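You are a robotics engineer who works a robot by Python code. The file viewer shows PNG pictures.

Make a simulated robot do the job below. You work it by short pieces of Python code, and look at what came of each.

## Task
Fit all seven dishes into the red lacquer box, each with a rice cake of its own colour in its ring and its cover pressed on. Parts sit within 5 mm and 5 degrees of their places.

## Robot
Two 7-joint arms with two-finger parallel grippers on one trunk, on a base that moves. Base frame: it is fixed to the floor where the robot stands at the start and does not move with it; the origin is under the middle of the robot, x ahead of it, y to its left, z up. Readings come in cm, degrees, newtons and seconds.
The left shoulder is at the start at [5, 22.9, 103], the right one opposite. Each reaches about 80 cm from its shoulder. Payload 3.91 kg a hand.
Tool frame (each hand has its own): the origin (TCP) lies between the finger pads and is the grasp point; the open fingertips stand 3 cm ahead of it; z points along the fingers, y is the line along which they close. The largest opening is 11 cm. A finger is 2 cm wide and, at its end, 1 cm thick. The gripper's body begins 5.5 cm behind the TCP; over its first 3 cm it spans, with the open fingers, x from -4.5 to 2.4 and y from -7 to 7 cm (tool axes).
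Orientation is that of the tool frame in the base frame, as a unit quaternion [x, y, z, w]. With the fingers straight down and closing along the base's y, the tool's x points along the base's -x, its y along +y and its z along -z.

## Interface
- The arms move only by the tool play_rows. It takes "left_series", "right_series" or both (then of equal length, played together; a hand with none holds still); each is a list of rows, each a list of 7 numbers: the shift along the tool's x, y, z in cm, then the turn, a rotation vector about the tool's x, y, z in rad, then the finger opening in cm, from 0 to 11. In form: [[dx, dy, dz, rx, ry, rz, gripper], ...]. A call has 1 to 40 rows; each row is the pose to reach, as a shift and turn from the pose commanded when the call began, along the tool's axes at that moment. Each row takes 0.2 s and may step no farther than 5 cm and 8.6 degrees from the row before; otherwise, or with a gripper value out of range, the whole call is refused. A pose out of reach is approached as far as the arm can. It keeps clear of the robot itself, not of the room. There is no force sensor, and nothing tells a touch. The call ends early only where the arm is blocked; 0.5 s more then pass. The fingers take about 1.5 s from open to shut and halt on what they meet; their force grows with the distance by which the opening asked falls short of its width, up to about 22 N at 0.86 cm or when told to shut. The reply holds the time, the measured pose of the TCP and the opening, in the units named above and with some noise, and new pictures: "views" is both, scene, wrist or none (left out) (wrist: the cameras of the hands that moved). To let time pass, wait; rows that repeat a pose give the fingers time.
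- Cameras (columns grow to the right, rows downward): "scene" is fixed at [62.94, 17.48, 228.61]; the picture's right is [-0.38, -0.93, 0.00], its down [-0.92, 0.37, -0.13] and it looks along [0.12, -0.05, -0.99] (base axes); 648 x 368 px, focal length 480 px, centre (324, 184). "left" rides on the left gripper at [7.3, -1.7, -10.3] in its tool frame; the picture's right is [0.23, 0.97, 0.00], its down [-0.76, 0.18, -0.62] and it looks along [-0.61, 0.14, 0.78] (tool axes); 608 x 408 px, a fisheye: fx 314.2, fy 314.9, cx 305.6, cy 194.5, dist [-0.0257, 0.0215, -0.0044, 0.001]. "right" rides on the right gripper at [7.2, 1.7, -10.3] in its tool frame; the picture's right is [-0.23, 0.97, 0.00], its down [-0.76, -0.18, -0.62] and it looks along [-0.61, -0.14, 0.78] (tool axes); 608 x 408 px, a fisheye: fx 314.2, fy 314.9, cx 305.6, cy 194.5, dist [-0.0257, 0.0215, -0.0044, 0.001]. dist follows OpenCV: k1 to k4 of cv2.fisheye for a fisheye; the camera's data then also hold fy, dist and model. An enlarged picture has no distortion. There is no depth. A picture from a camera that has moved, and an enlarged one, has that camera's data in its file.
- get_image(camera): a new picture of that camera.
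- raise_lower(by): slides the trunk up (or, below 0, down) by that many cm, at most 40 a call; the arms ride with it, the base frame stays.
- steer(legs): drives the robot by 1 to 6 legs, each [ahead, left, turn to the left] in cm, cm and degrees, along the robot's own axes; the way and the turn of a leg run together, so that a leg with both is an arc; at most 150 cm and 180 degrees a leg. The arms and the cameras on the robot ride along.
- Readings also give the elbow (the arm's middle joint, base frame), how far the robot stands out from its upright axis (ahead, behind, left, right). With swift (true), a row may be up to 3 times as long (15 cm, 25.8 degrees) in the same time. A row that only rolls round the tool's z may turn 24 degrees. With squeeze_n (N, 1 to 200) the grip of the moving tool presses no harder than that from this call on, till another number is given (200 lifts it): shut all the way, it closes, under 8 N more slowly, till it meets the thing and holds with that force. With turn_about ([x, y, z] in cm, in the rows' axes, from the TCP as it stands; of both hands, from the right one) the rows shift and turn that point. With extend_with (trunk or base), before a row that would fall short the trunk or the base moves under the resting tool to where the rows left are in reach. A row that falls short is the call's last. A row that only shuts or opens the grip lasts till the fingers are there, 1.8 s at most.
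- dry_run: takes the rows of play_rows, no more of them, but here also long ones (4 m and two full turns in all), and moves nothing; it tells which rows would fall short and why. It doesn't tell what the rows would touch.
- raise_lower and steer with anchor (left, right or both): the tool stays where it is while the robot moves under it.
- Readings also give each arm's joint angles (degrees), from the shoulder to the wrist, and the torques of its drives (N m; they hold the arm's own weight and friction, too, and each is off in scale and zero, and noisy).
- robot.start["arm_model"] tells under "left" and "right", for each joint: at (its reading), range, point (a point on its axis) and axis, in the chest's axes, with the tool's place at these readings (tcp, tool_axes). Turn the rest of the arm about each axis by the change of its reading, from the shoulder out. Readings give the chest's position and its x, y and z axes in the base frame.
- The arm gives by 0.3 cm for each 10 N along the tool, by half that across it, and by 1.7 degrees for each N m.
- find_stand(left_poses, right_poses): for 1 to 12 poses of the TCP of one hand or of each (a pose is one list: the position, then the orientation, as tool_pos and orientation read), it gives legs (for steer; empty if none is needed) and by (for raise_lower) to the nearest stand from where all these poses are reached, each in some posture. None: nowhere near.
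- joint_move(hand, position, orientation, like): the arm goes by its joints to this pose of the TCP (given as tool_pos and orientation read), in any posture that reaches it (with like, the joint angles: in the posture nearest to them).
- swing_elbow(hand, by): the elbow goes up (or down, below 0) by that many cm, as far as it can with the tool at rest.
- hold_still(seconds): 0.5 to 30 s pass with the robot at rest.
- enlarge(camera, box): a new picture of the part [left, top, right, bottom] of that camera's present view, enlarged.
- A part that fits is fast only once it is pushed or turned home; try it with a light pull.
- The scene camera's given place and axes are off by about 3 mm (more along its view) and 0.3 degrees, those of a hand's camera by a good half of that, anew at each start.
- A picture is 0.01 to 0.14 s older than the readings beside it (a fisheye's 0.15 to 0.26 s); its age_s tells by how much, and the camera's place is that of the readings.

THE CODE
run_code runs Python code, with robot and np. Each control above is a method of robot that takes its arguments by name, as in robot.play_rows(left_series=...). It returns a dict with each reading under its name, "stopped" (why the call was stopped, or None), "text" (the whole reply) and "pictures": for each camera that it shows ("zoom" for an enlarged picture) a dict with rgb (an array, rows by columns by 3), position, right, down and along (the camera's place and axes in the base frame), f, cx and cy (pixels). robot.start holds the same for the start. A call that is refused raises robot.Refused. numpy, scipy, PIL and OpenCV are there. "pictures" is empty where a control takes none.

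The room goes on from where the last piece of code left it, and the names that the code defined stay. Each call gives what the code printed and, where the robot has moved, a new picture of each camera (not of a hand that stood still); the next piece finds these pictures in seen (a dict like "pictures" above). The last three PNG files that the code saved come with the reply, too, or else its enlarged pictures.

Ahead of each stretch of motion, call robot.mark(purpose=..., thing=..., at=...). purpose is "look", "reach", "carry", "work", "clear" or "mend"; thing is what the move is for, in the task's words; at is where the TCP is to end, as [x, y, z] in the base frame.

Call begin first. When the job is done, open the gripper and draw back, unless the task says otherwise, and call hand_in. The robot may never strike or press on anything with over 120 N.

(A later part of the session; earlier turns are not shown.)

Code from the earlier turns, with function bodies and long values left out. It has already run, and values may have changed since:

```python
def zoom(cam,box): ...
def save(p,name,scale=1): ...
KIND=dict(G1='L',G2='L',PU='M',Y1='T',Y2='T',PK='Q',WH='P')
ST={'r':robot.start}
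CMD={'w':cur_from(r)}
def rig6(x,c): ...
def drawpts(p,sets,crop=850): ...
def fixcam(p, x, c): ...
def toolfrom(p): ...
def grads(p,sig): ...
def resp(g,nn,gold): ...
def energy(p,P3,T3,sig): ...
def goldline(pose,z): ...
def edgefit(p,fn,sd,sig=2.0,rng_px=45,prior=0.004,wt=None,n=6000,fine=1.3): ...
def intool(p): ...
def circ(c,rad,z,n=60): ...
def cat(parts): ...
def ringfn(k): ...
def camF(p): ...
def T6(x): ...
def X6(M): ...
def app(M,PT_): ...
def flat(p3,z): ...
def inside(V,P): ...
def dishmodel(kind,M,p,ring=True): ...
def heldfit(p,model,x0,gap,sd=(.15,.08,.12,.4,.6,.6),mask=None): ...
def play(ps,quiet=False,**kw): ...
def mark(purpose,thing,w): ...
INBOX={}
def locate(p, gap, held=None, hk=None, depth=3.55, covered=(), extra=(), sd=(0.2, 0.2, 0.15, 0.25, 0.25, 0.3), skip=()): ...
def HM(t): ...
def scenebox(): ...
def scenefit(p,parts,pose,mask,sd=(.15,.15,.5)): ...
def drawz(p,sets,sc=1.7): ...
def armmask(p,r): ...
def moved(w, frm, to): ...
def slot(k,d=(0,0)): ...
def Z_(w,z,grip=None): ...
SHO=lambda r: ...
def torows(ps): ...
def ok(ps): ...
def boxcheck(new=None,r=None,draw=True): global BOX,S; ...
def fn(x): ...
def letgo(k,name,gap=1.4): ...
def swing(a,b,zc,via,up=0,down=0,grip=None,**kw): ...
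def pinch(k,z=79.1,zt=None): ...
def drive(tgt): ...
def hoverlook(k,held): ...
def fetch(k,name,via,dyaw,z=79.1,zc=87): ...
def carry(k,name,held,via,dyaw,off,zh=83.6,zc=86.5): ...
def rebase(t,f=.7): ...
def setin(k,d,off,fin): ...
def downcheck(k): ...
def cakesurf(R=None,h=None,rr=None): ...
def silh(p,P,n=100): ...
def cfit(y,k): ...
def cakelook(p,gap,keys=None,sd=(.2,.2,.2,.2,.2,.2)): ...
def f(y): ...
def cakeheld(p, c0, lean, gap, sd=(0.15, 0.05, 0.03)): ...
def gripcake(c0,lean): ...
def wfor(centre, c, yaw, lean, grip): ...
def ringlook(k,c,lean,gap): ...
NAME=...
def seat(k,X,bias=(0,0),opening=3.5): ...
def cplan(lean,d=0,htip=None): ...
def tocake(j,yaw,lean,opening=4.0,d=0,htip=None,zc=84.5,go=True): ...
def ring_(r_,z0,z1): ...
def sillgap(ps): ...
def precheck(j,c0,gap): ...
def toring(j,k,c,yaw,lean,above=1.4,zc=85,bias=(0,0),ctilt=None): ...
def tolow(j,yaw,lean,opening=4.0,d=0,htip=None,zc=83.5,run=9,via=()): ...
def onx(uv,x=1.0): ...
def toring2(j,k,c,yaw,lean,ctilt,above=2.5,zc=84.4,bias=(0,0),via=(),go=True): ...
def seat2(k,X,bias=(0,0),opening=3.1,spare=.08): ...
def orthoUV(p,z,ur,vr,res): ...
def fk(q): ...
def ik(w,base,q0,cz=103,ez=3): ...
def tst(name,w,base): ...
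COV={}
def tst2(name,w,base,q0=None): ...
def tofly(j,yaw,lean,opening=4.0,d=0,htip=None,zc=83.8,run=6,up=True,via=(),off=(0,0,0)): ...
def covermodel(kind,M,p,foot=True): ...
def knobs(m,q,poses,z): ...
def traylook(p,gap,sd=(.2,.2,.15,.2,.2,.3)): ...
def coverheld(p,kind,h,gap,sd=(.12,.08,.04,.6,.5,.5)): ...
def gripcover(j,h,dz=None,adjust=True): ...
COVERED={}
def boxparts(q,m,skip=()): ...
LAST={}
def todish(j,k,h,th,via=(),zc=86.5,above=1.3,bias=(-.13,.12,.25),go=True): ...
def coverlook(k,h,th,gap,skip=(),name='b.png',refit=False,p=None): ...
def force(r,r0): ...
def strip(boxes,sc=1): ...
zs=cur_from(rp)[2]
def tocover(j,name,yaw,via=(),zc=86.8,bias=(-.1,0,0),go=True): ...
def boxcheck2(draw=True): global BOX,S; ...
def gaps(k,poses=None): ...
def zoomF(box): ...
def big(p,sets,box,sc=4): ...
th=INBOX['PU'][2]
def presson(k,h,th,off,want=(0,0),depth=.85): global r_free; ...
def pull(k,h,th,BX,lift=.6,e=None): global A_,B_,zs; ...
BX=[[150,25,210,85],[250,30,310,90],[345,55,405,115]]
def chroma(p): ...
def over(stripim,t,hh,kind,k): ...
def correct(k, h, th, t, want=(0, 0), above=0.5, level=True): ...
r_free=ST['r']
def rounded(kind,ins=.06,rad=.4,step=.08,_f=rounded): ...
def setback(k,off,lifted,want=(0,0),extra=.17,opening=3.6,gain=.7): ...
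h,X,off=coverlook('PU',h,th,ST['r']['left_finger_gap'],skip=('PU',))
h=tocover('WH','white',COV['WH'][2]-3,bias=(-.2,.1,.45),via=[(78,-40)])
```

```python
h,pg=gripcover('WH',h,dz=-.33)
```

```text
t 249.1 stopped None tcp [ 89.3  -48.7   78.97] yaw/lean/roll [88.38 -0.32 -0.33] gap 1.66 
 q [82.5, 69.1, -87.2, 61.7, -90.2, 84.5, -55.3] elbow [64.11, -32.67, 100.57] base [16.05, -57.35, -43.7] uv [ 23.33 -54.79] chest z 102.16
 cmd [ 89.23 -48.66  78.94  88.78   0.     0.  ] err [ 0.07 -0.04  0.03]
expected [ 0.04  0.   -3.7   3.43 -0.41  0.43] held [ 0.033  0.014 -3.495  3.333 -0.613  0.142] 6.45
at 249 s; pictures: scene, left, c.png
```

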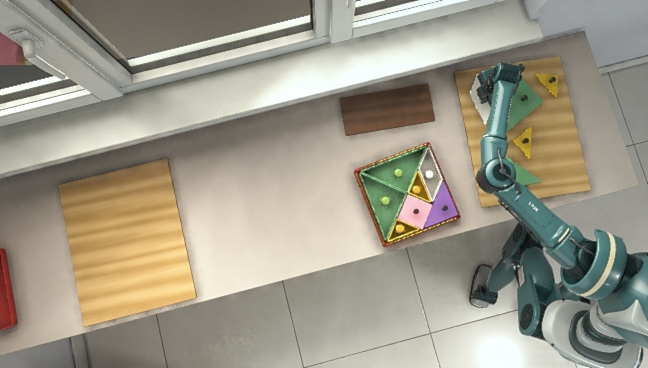

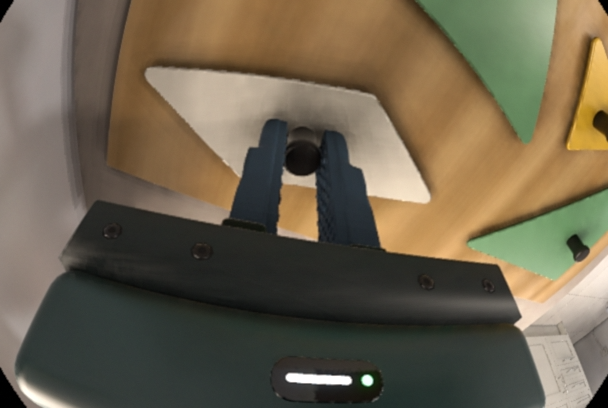

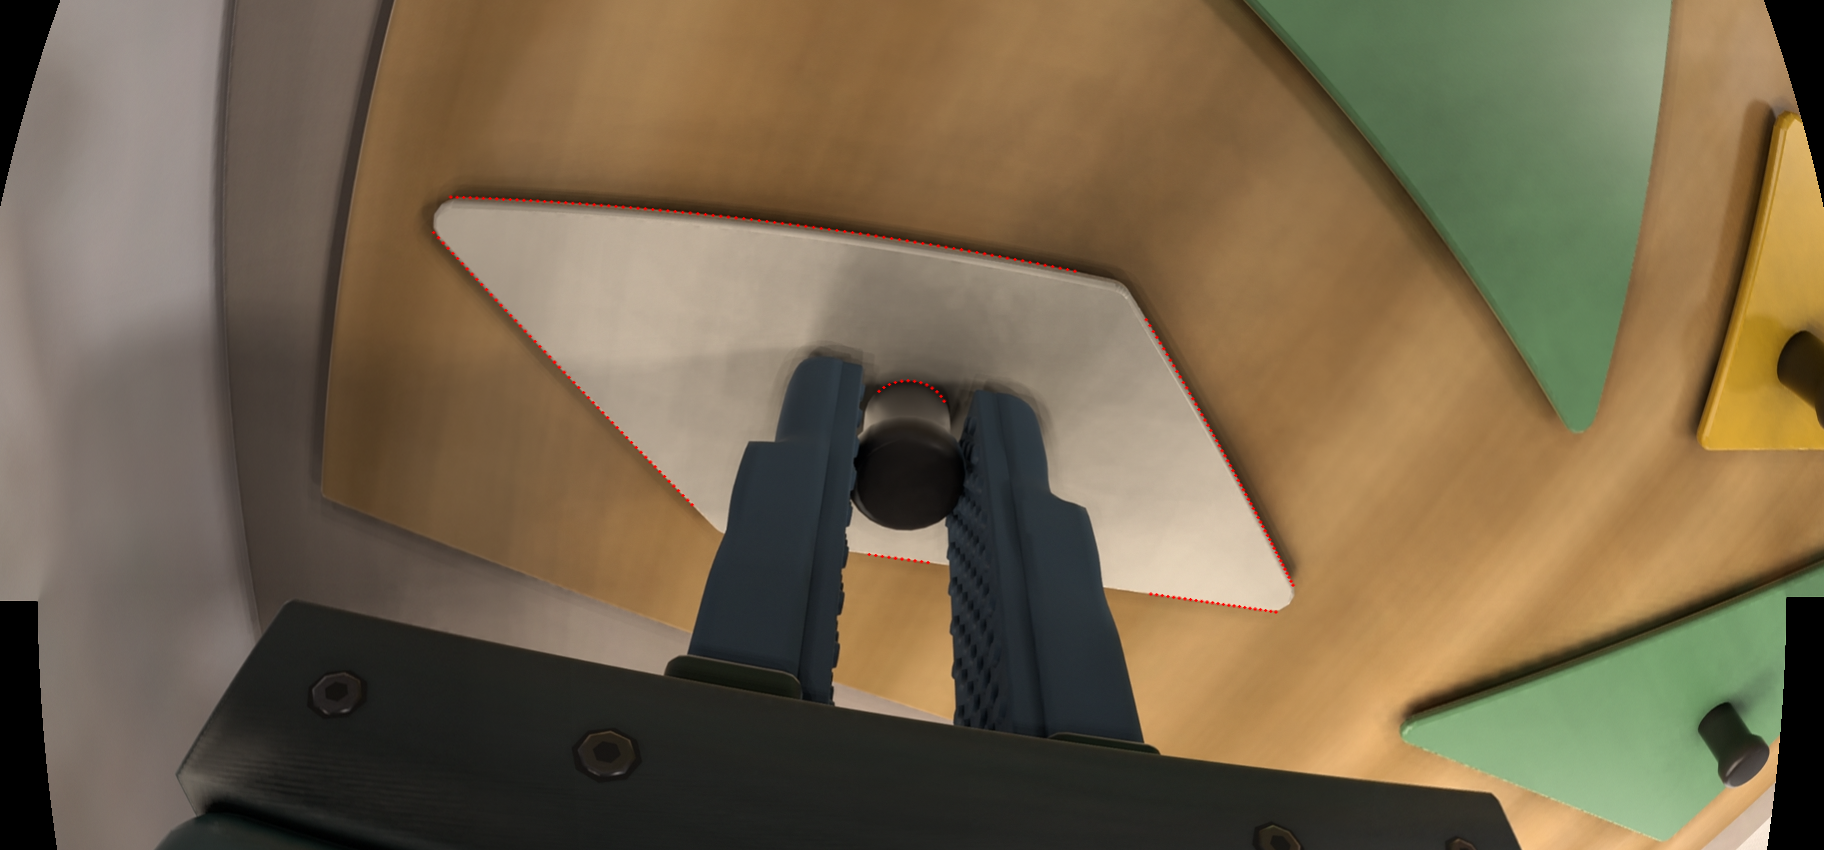

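```python
th=INBOX['WH'][2]
h,X,off=todish('WH','WH',h,th,via=[(80,-36)],zc=86.8,above=.9,bias=(-.17,.15,.22))
BX=[[135,40,195,100],[250,45,310,105],[345,65,405,125]]; ZM=[zoom('left',b) for b in BX]
save(over(strip(BX),LAST['t'],h,'P','WH'),'a.png')
```

```text
to [ 72.26 -22.22  83.37  85.28   0.     0.  ] 15 rows; sill 2.2
[[ 89.2 -48.7  81.3  88.8   0.    0. ]
 [ 88.9 -48.2  84.   88.7   0.    0. ]
 [ 87.3 -46.   86.4  88.4   0.    0. ]
 [ 84.9 -42.7  86.8  88.    0.    0. ]
 [ 82.6 -39.4  86.8  87.5   0.    0. ]
 [ 76.3 -29.3  86.8  86.2   0.    0. ]
 [ 74.7 -26.6  86.8  85.8   0.    0. ]
 [ 73.4 -24.3  86.7  85.5   0.    0. ]
 [ 72.6 -22.8  85.8  85.3   0.    0. ]
 [ 72.3 -22.3  84.5  85.3   0.    0. ]
 [ 72.3 -22.2  83.7  85.3   0.    0. ]]
t 252.4 stopped None tcp [ 72.5  -22.21  83.18] yaw/lean/roll [85.38 -0.39 -0.42] gap 1.66 
 q [91.5, 122.2, -90.1, 97.6, -90.3, 90.7, -75.7] elbow [43.28, -14.09, 101.43] base [16.05, -57.35, -43.7] uv [ 23.33 -54.79] chest z 101.87
 cmd [ 72.26 -22.22  83.37  85.28   0.     0.  ] err [ 0.24  0.01 -0.19]
slip in the hand [-0.   -0.01  0.    0.03 -0.02  0.06] 7.81
tool [ 72.429 -22.2    83.201  85.339  -0.238  -0.249] 4.78 
cover off its seat: xy [0.01  0.159] z 0.96 yaw 0.36 tilt [-0.36 -0.09]
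at 252 s; pictures: scene, left, b.png, a.png
```

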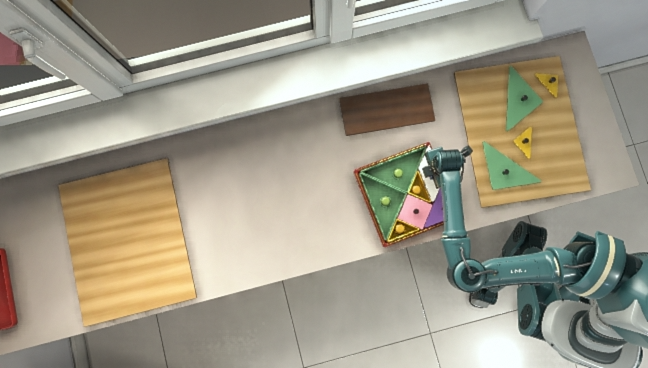

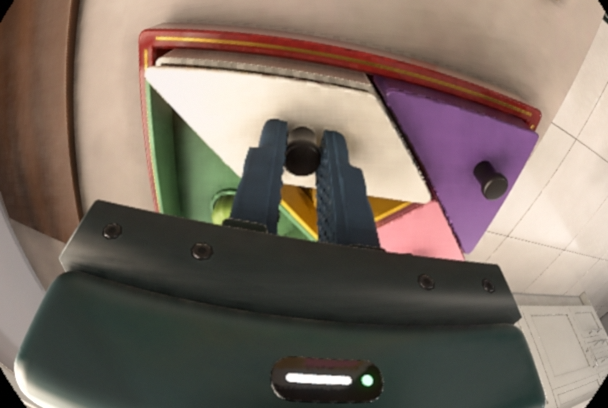

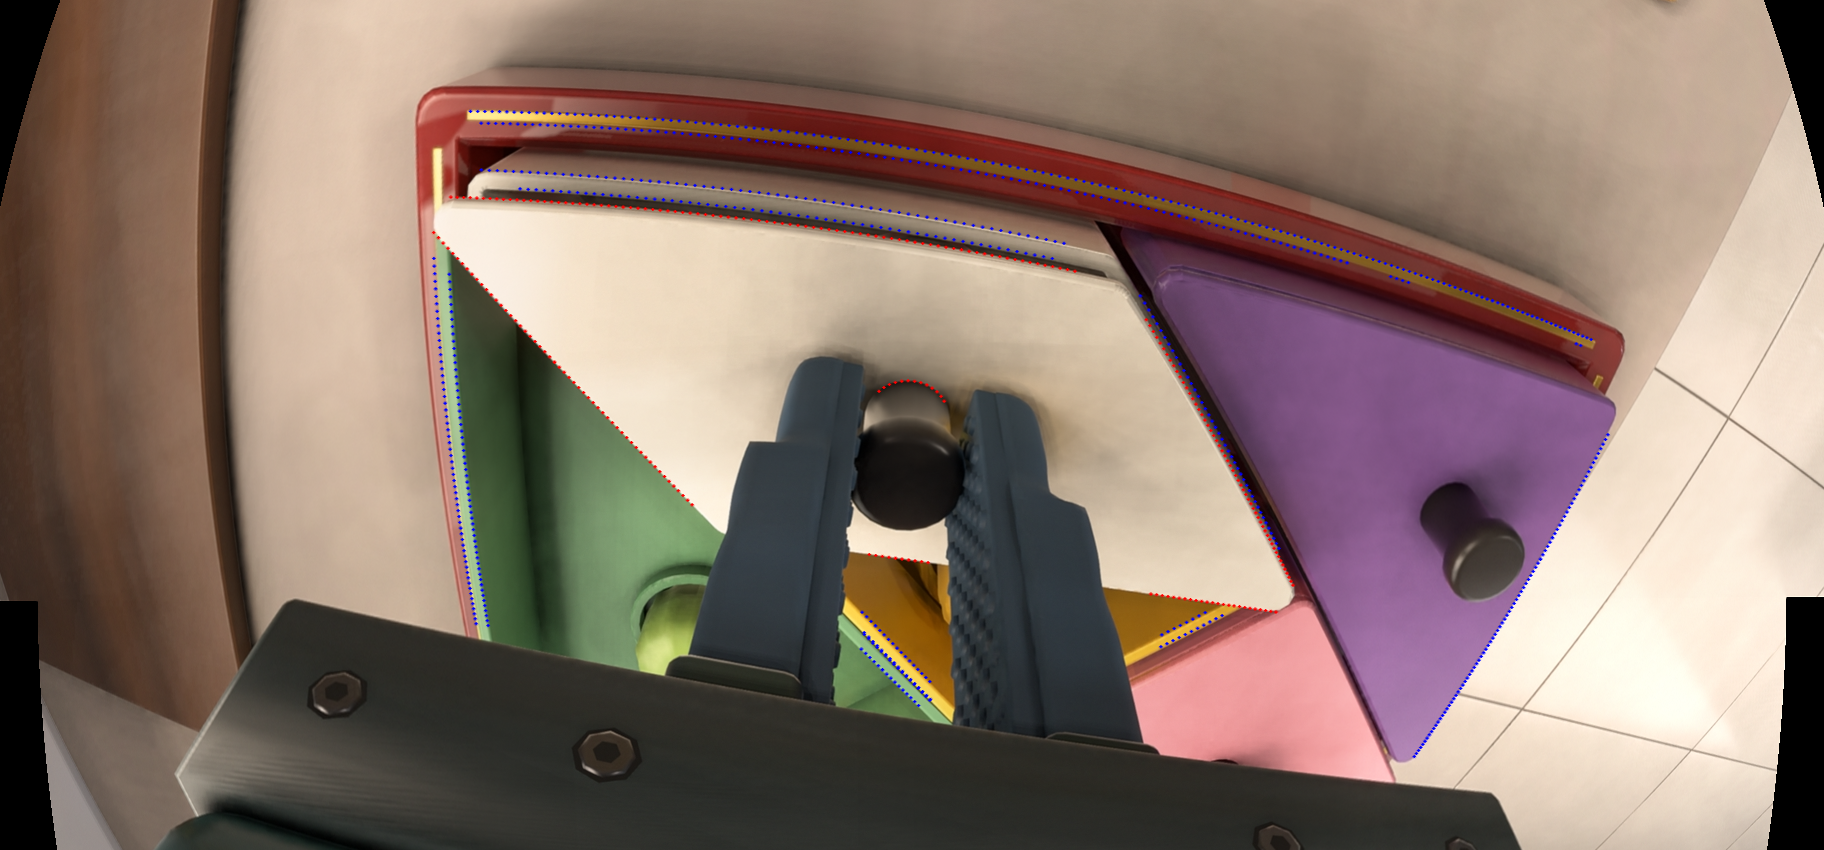

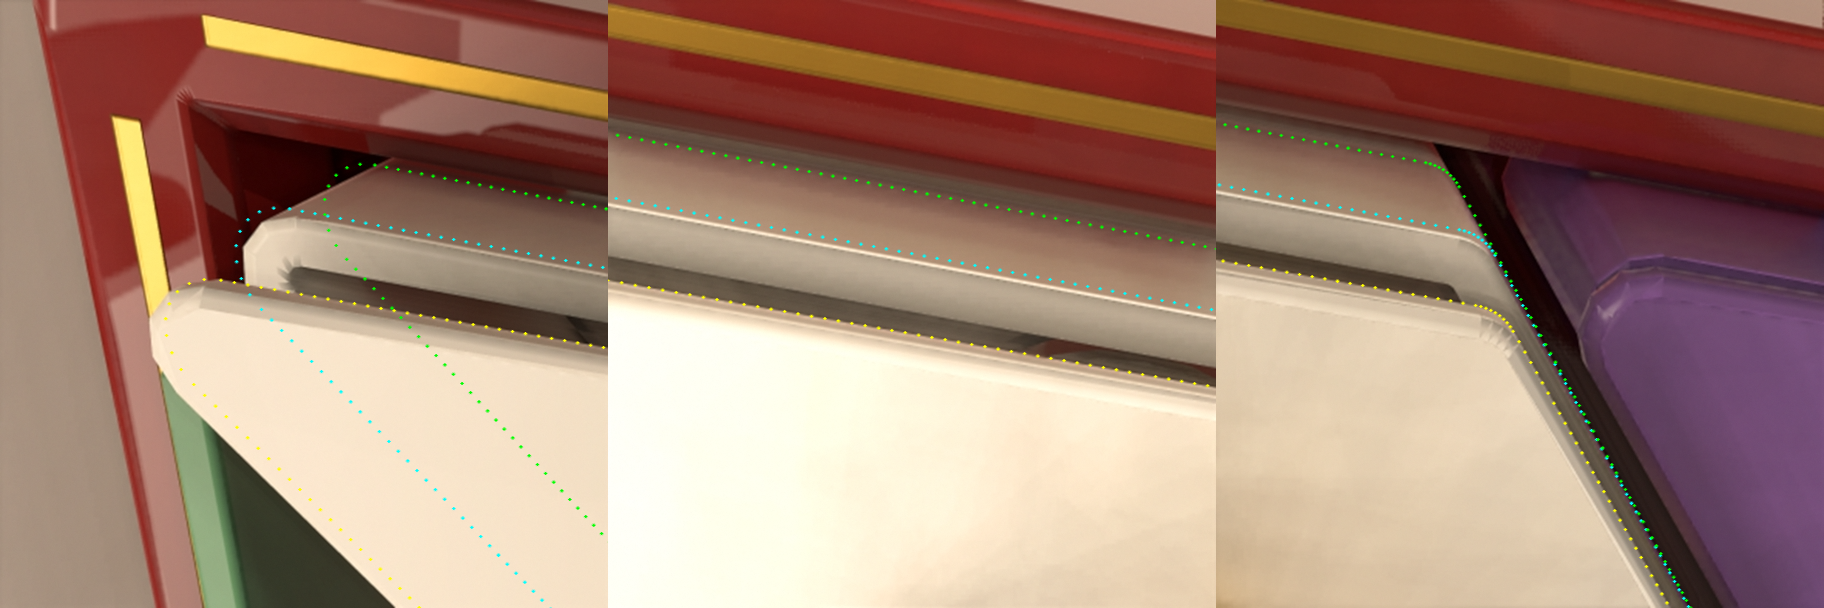

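```python
def step(k,h,th,off,above,want=(0,0),gain=1.0,gy=.8,kind=None):
    global r_free
    if off[2]>.4: r_free=ST['r']
    w=CMD['w'].copy(); d=np.r_[gain*(np.array(want)-off[:2]),above-off[2],-gy*off[3],0,0]
    r=play([w+d*np.r_[g,g,f,g,g,0] for f,g in ((.25,.7),(.6,1),(.9,1),(1,1))],quiet=True); print('asked',d[:4].round(2),'force',force(r,r_free))
    o=coverlook(k,h,th,r['left_finger_gap']); save(over(strip(BX),LAST['t'],h,KIND[k],k),'a.png'); return o
h,X,off=step('WH',h,th,off,.42,want=(0,.02),gain=.85)
```

```text
asked [-0.01 -0.12 -0.54 -0.29] force [ 3.   0.2 -1.1 -0.4  0.4 -0. ]
slip in the hand [-0.   -0.01  0.    0.02 -0.08  0.12] 6.43
tool [ 72.325 -22.328  82.622  84.842  -0.377  -0.497] 4.86 
cover off its seat: xy [-0.079  0.02 ] z 0.38 yaw -0.13 tilt [-0.21 -0.33]
at 254 s; pictures: scene, left, b.png, a.png
```

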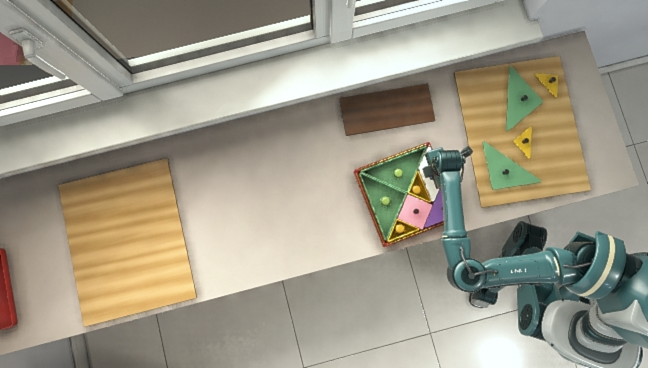

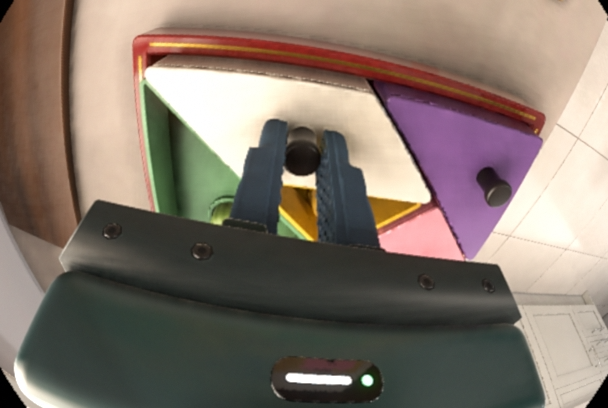

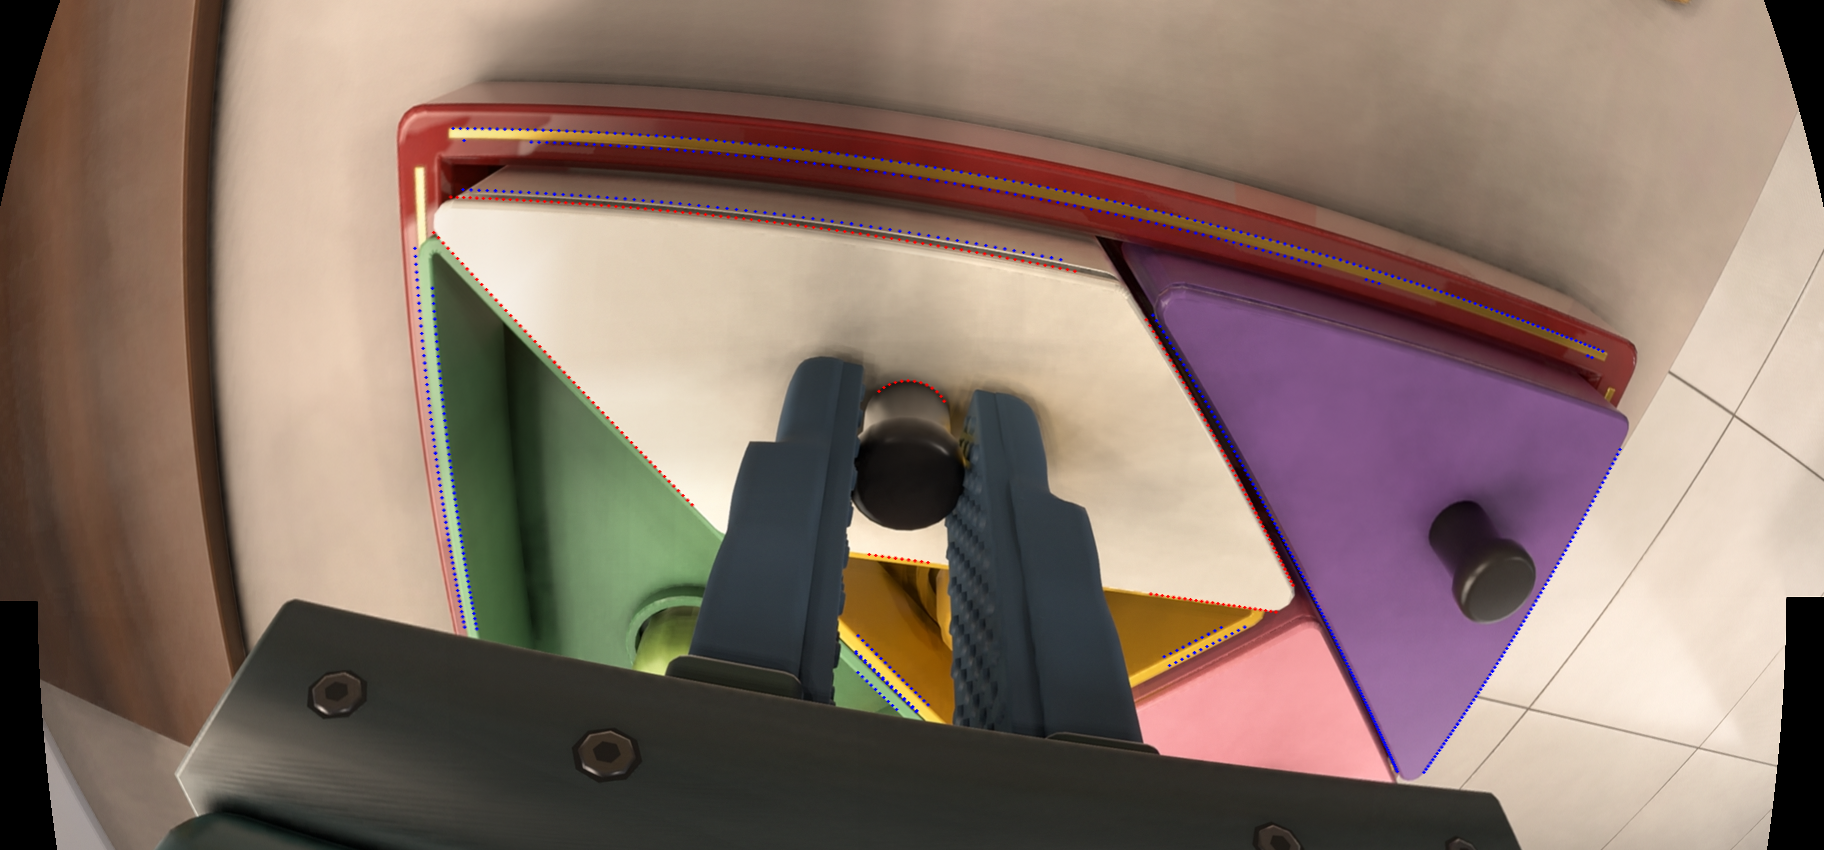

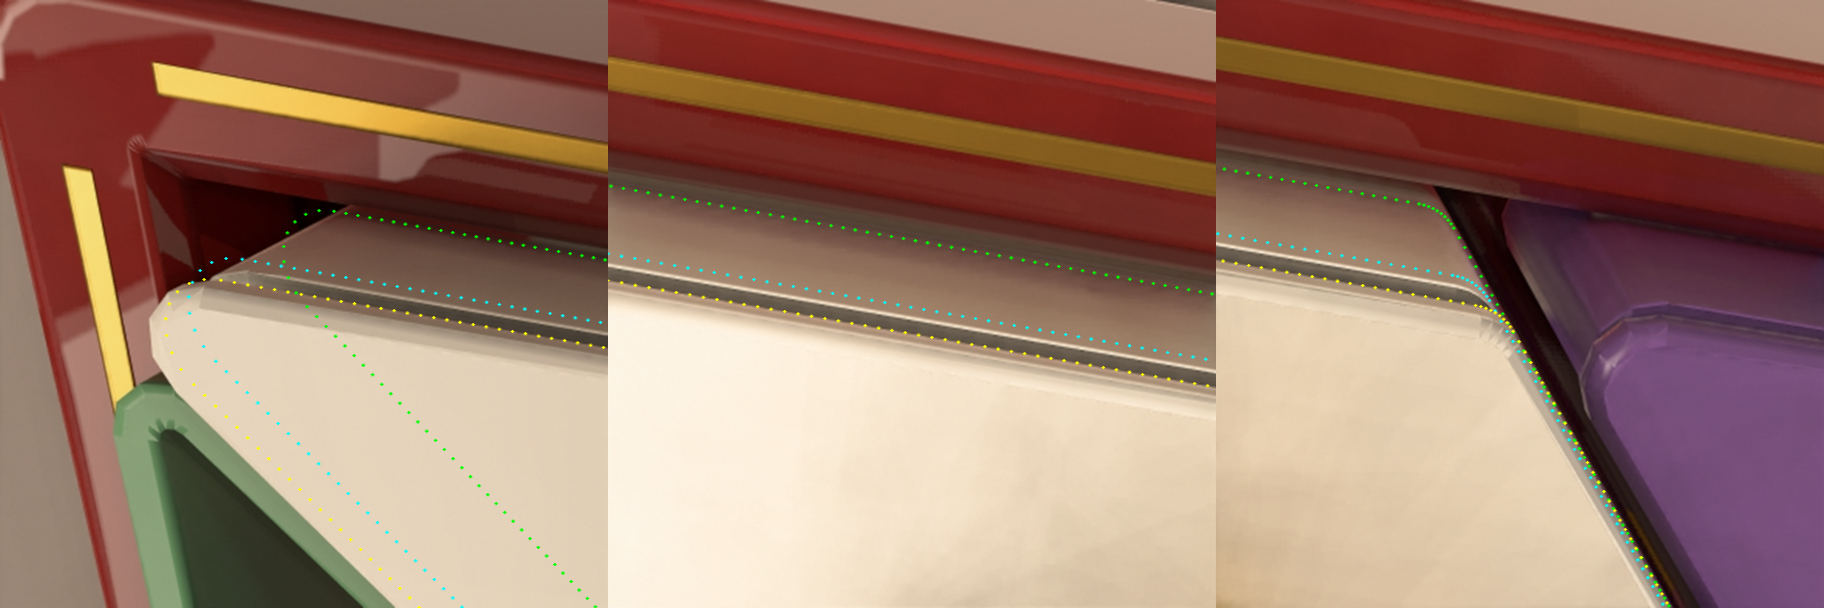

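```python
h,X,off=step('WH',h,th,off,0.0,want=(0,.06),gain=1.0,gy=.5)
```

```text
asked [ 0.08  0.04 -0.38  0.07] force [ 0.2 -0.2 -3.2 -0.  -0.1 -0. ]
slip in the hand [-0.   -0.01 -0.    0.08 -0.02  0.07] 7.47
tool [ 72.456 -22.377  82.283  84.936  -0.384  -0.377] 5.08 
cover off its seat: xy [ 0.044 -0.029] z 0.04 yaw -0.04 tilt [-0.21 -0.21]
at 255 s; pictures: scene, left, b.png, a.png
```

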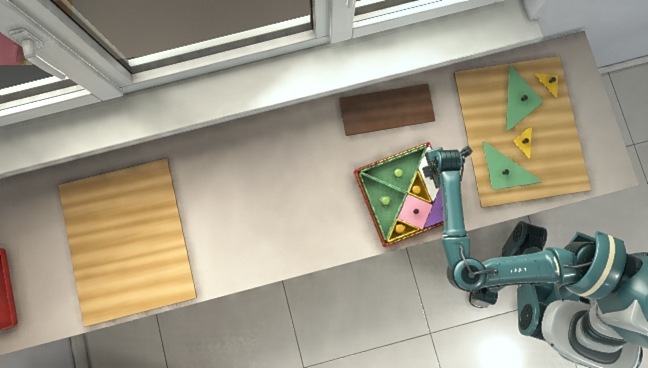

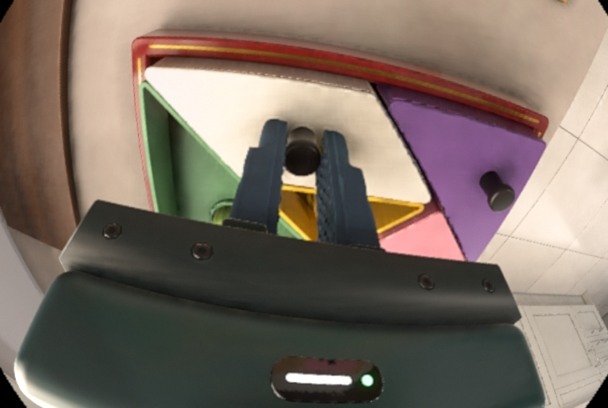

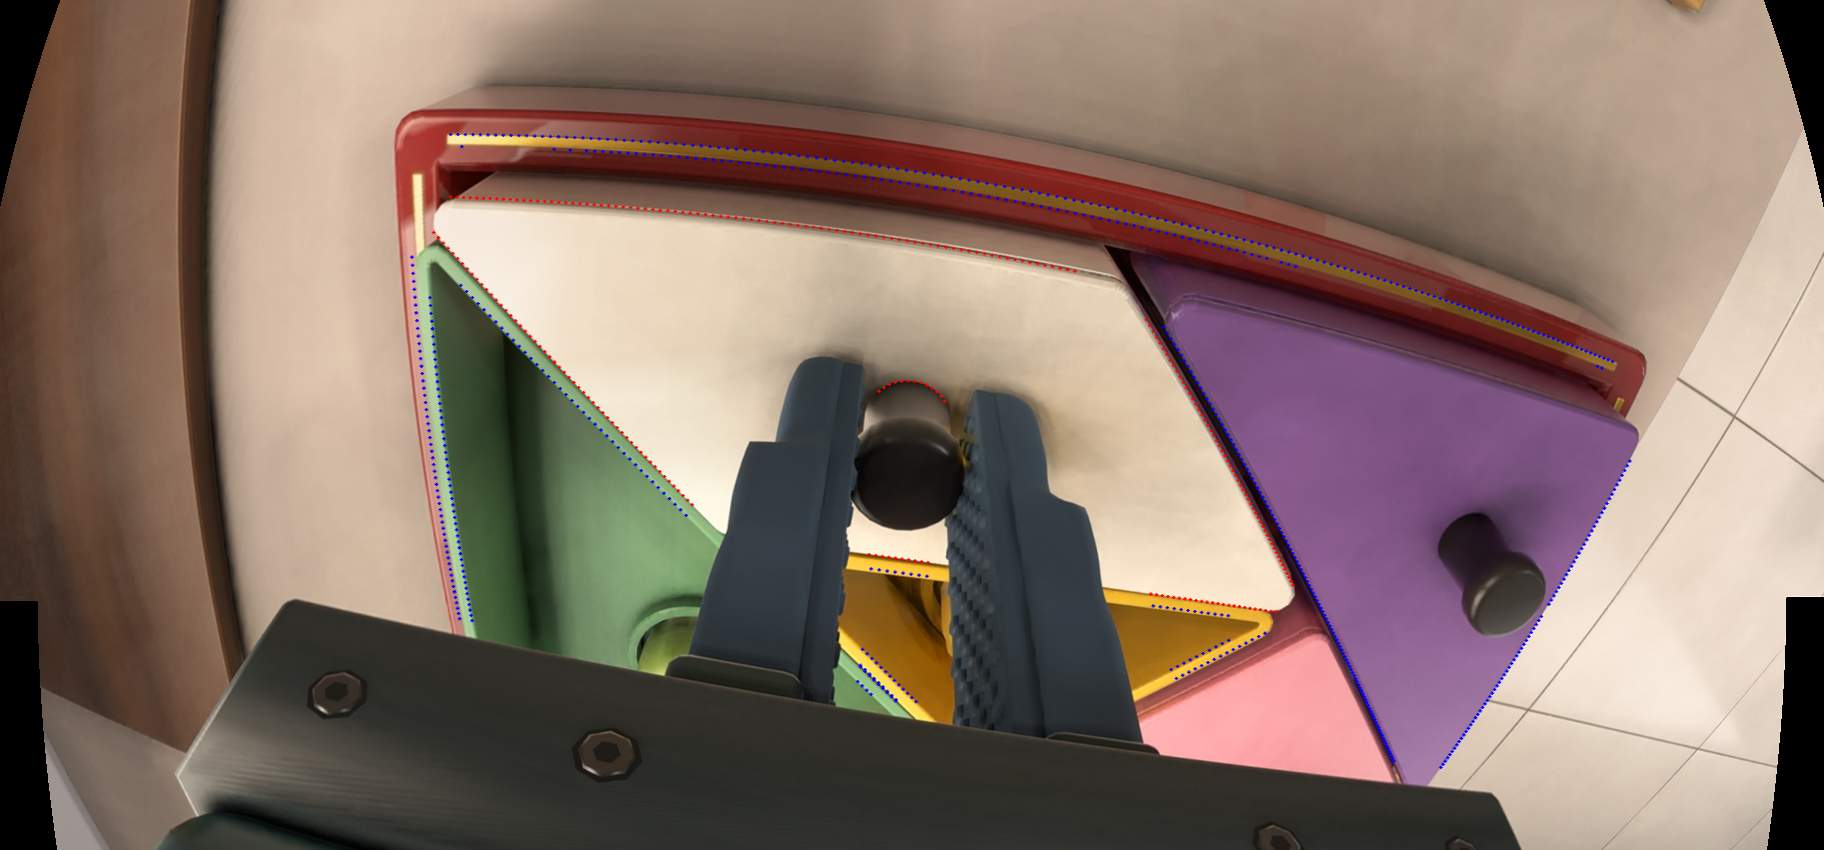

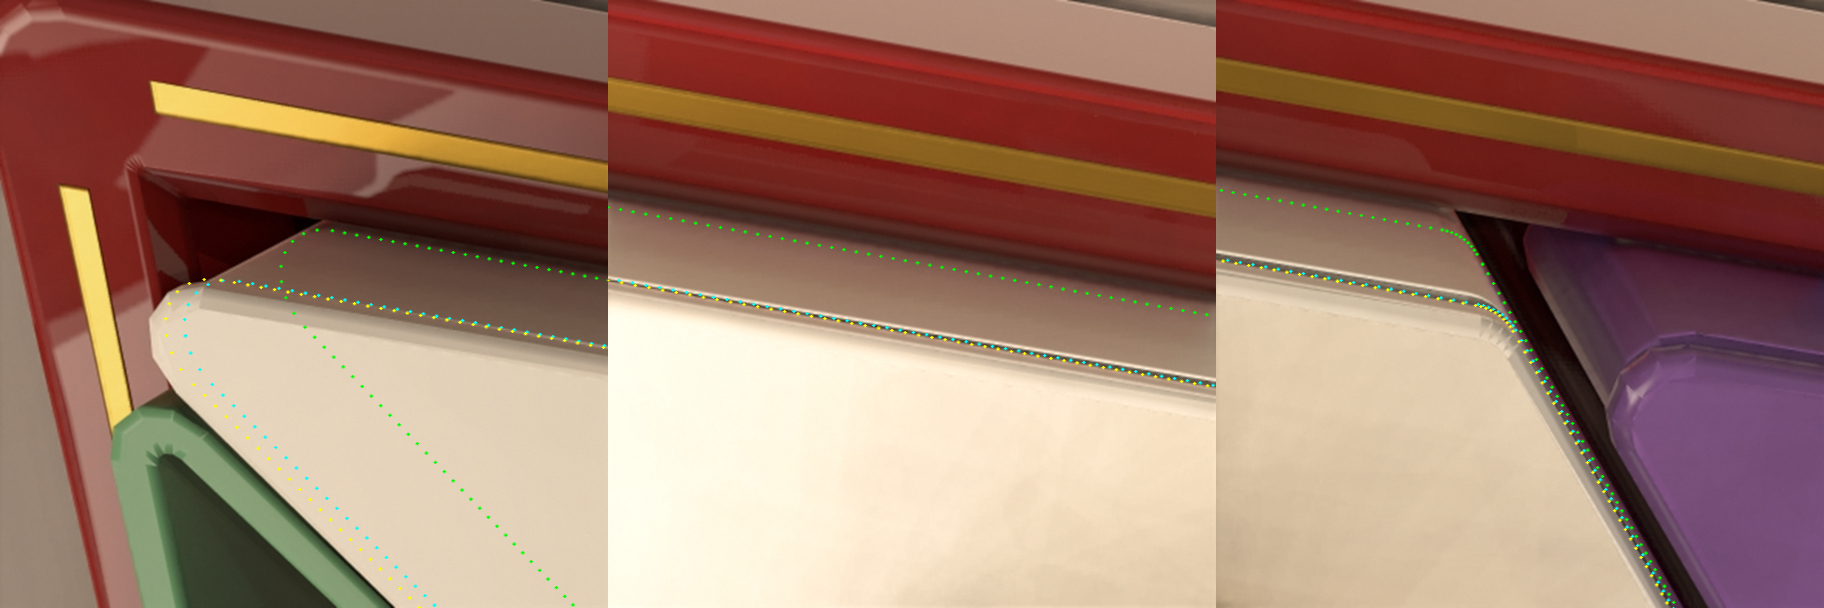

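```python
def pressit(k,h,th,depth=.92):
    w=CMD['w'].copy(); mark('work',NAME[k]+' cover',Z_(w,w[2]-.2)); z0=LAST['t'][2]
    r=play([Z_(w,w[2]-d*depth) for d in (.25,.55,.85,1)],quiet=True); print('pressed: force',force(r,r_free))
    o=coverlook(k,h,th,r['left_finger_gap'],name='c.png'); print('sank by',round(z0-LAST['t'][2],2)); return o
h,X,off=pressit('WH',h,th); zp=LAST['t'][2]
h,X,off=pull('WH',h,th,BX,lift=.7,e=-.22); lifted=LAST['t'][2]-zp
```

```text
pressed: force [ -0.   -1.8 -22.   -0.   -0.   -0. ]
slip in the hand [-0.    0.    0.02 -0.01  0.16  0.45] 8.92
tool [ 72.453 -22.375  82.157  84.904  -0.401  -0.798] 5.22 
cover off its seat: xy [ 0.067 -0.029] z -0.09 yaw -0.07 tilt [-0.17 -0.63]
sank by 0.13
force [ 1.7  0.2  0.4 -0.3  0.2  0. ]
slip in the hand [-0.    0.01  0.01 -0.17  0.02  0.27] 6.57
tool [ 72.381 -22.301  82.502  84.873  -0.686  -0.556] 4.86 
cover off its seat: xy [-0.021  0.028] z 0.26 yaw -0.1 tilt [ 0.1  -0.37]
lifted by 0.34
at 257 s; pictures: scene, left, c.png, a.png, b.png
```

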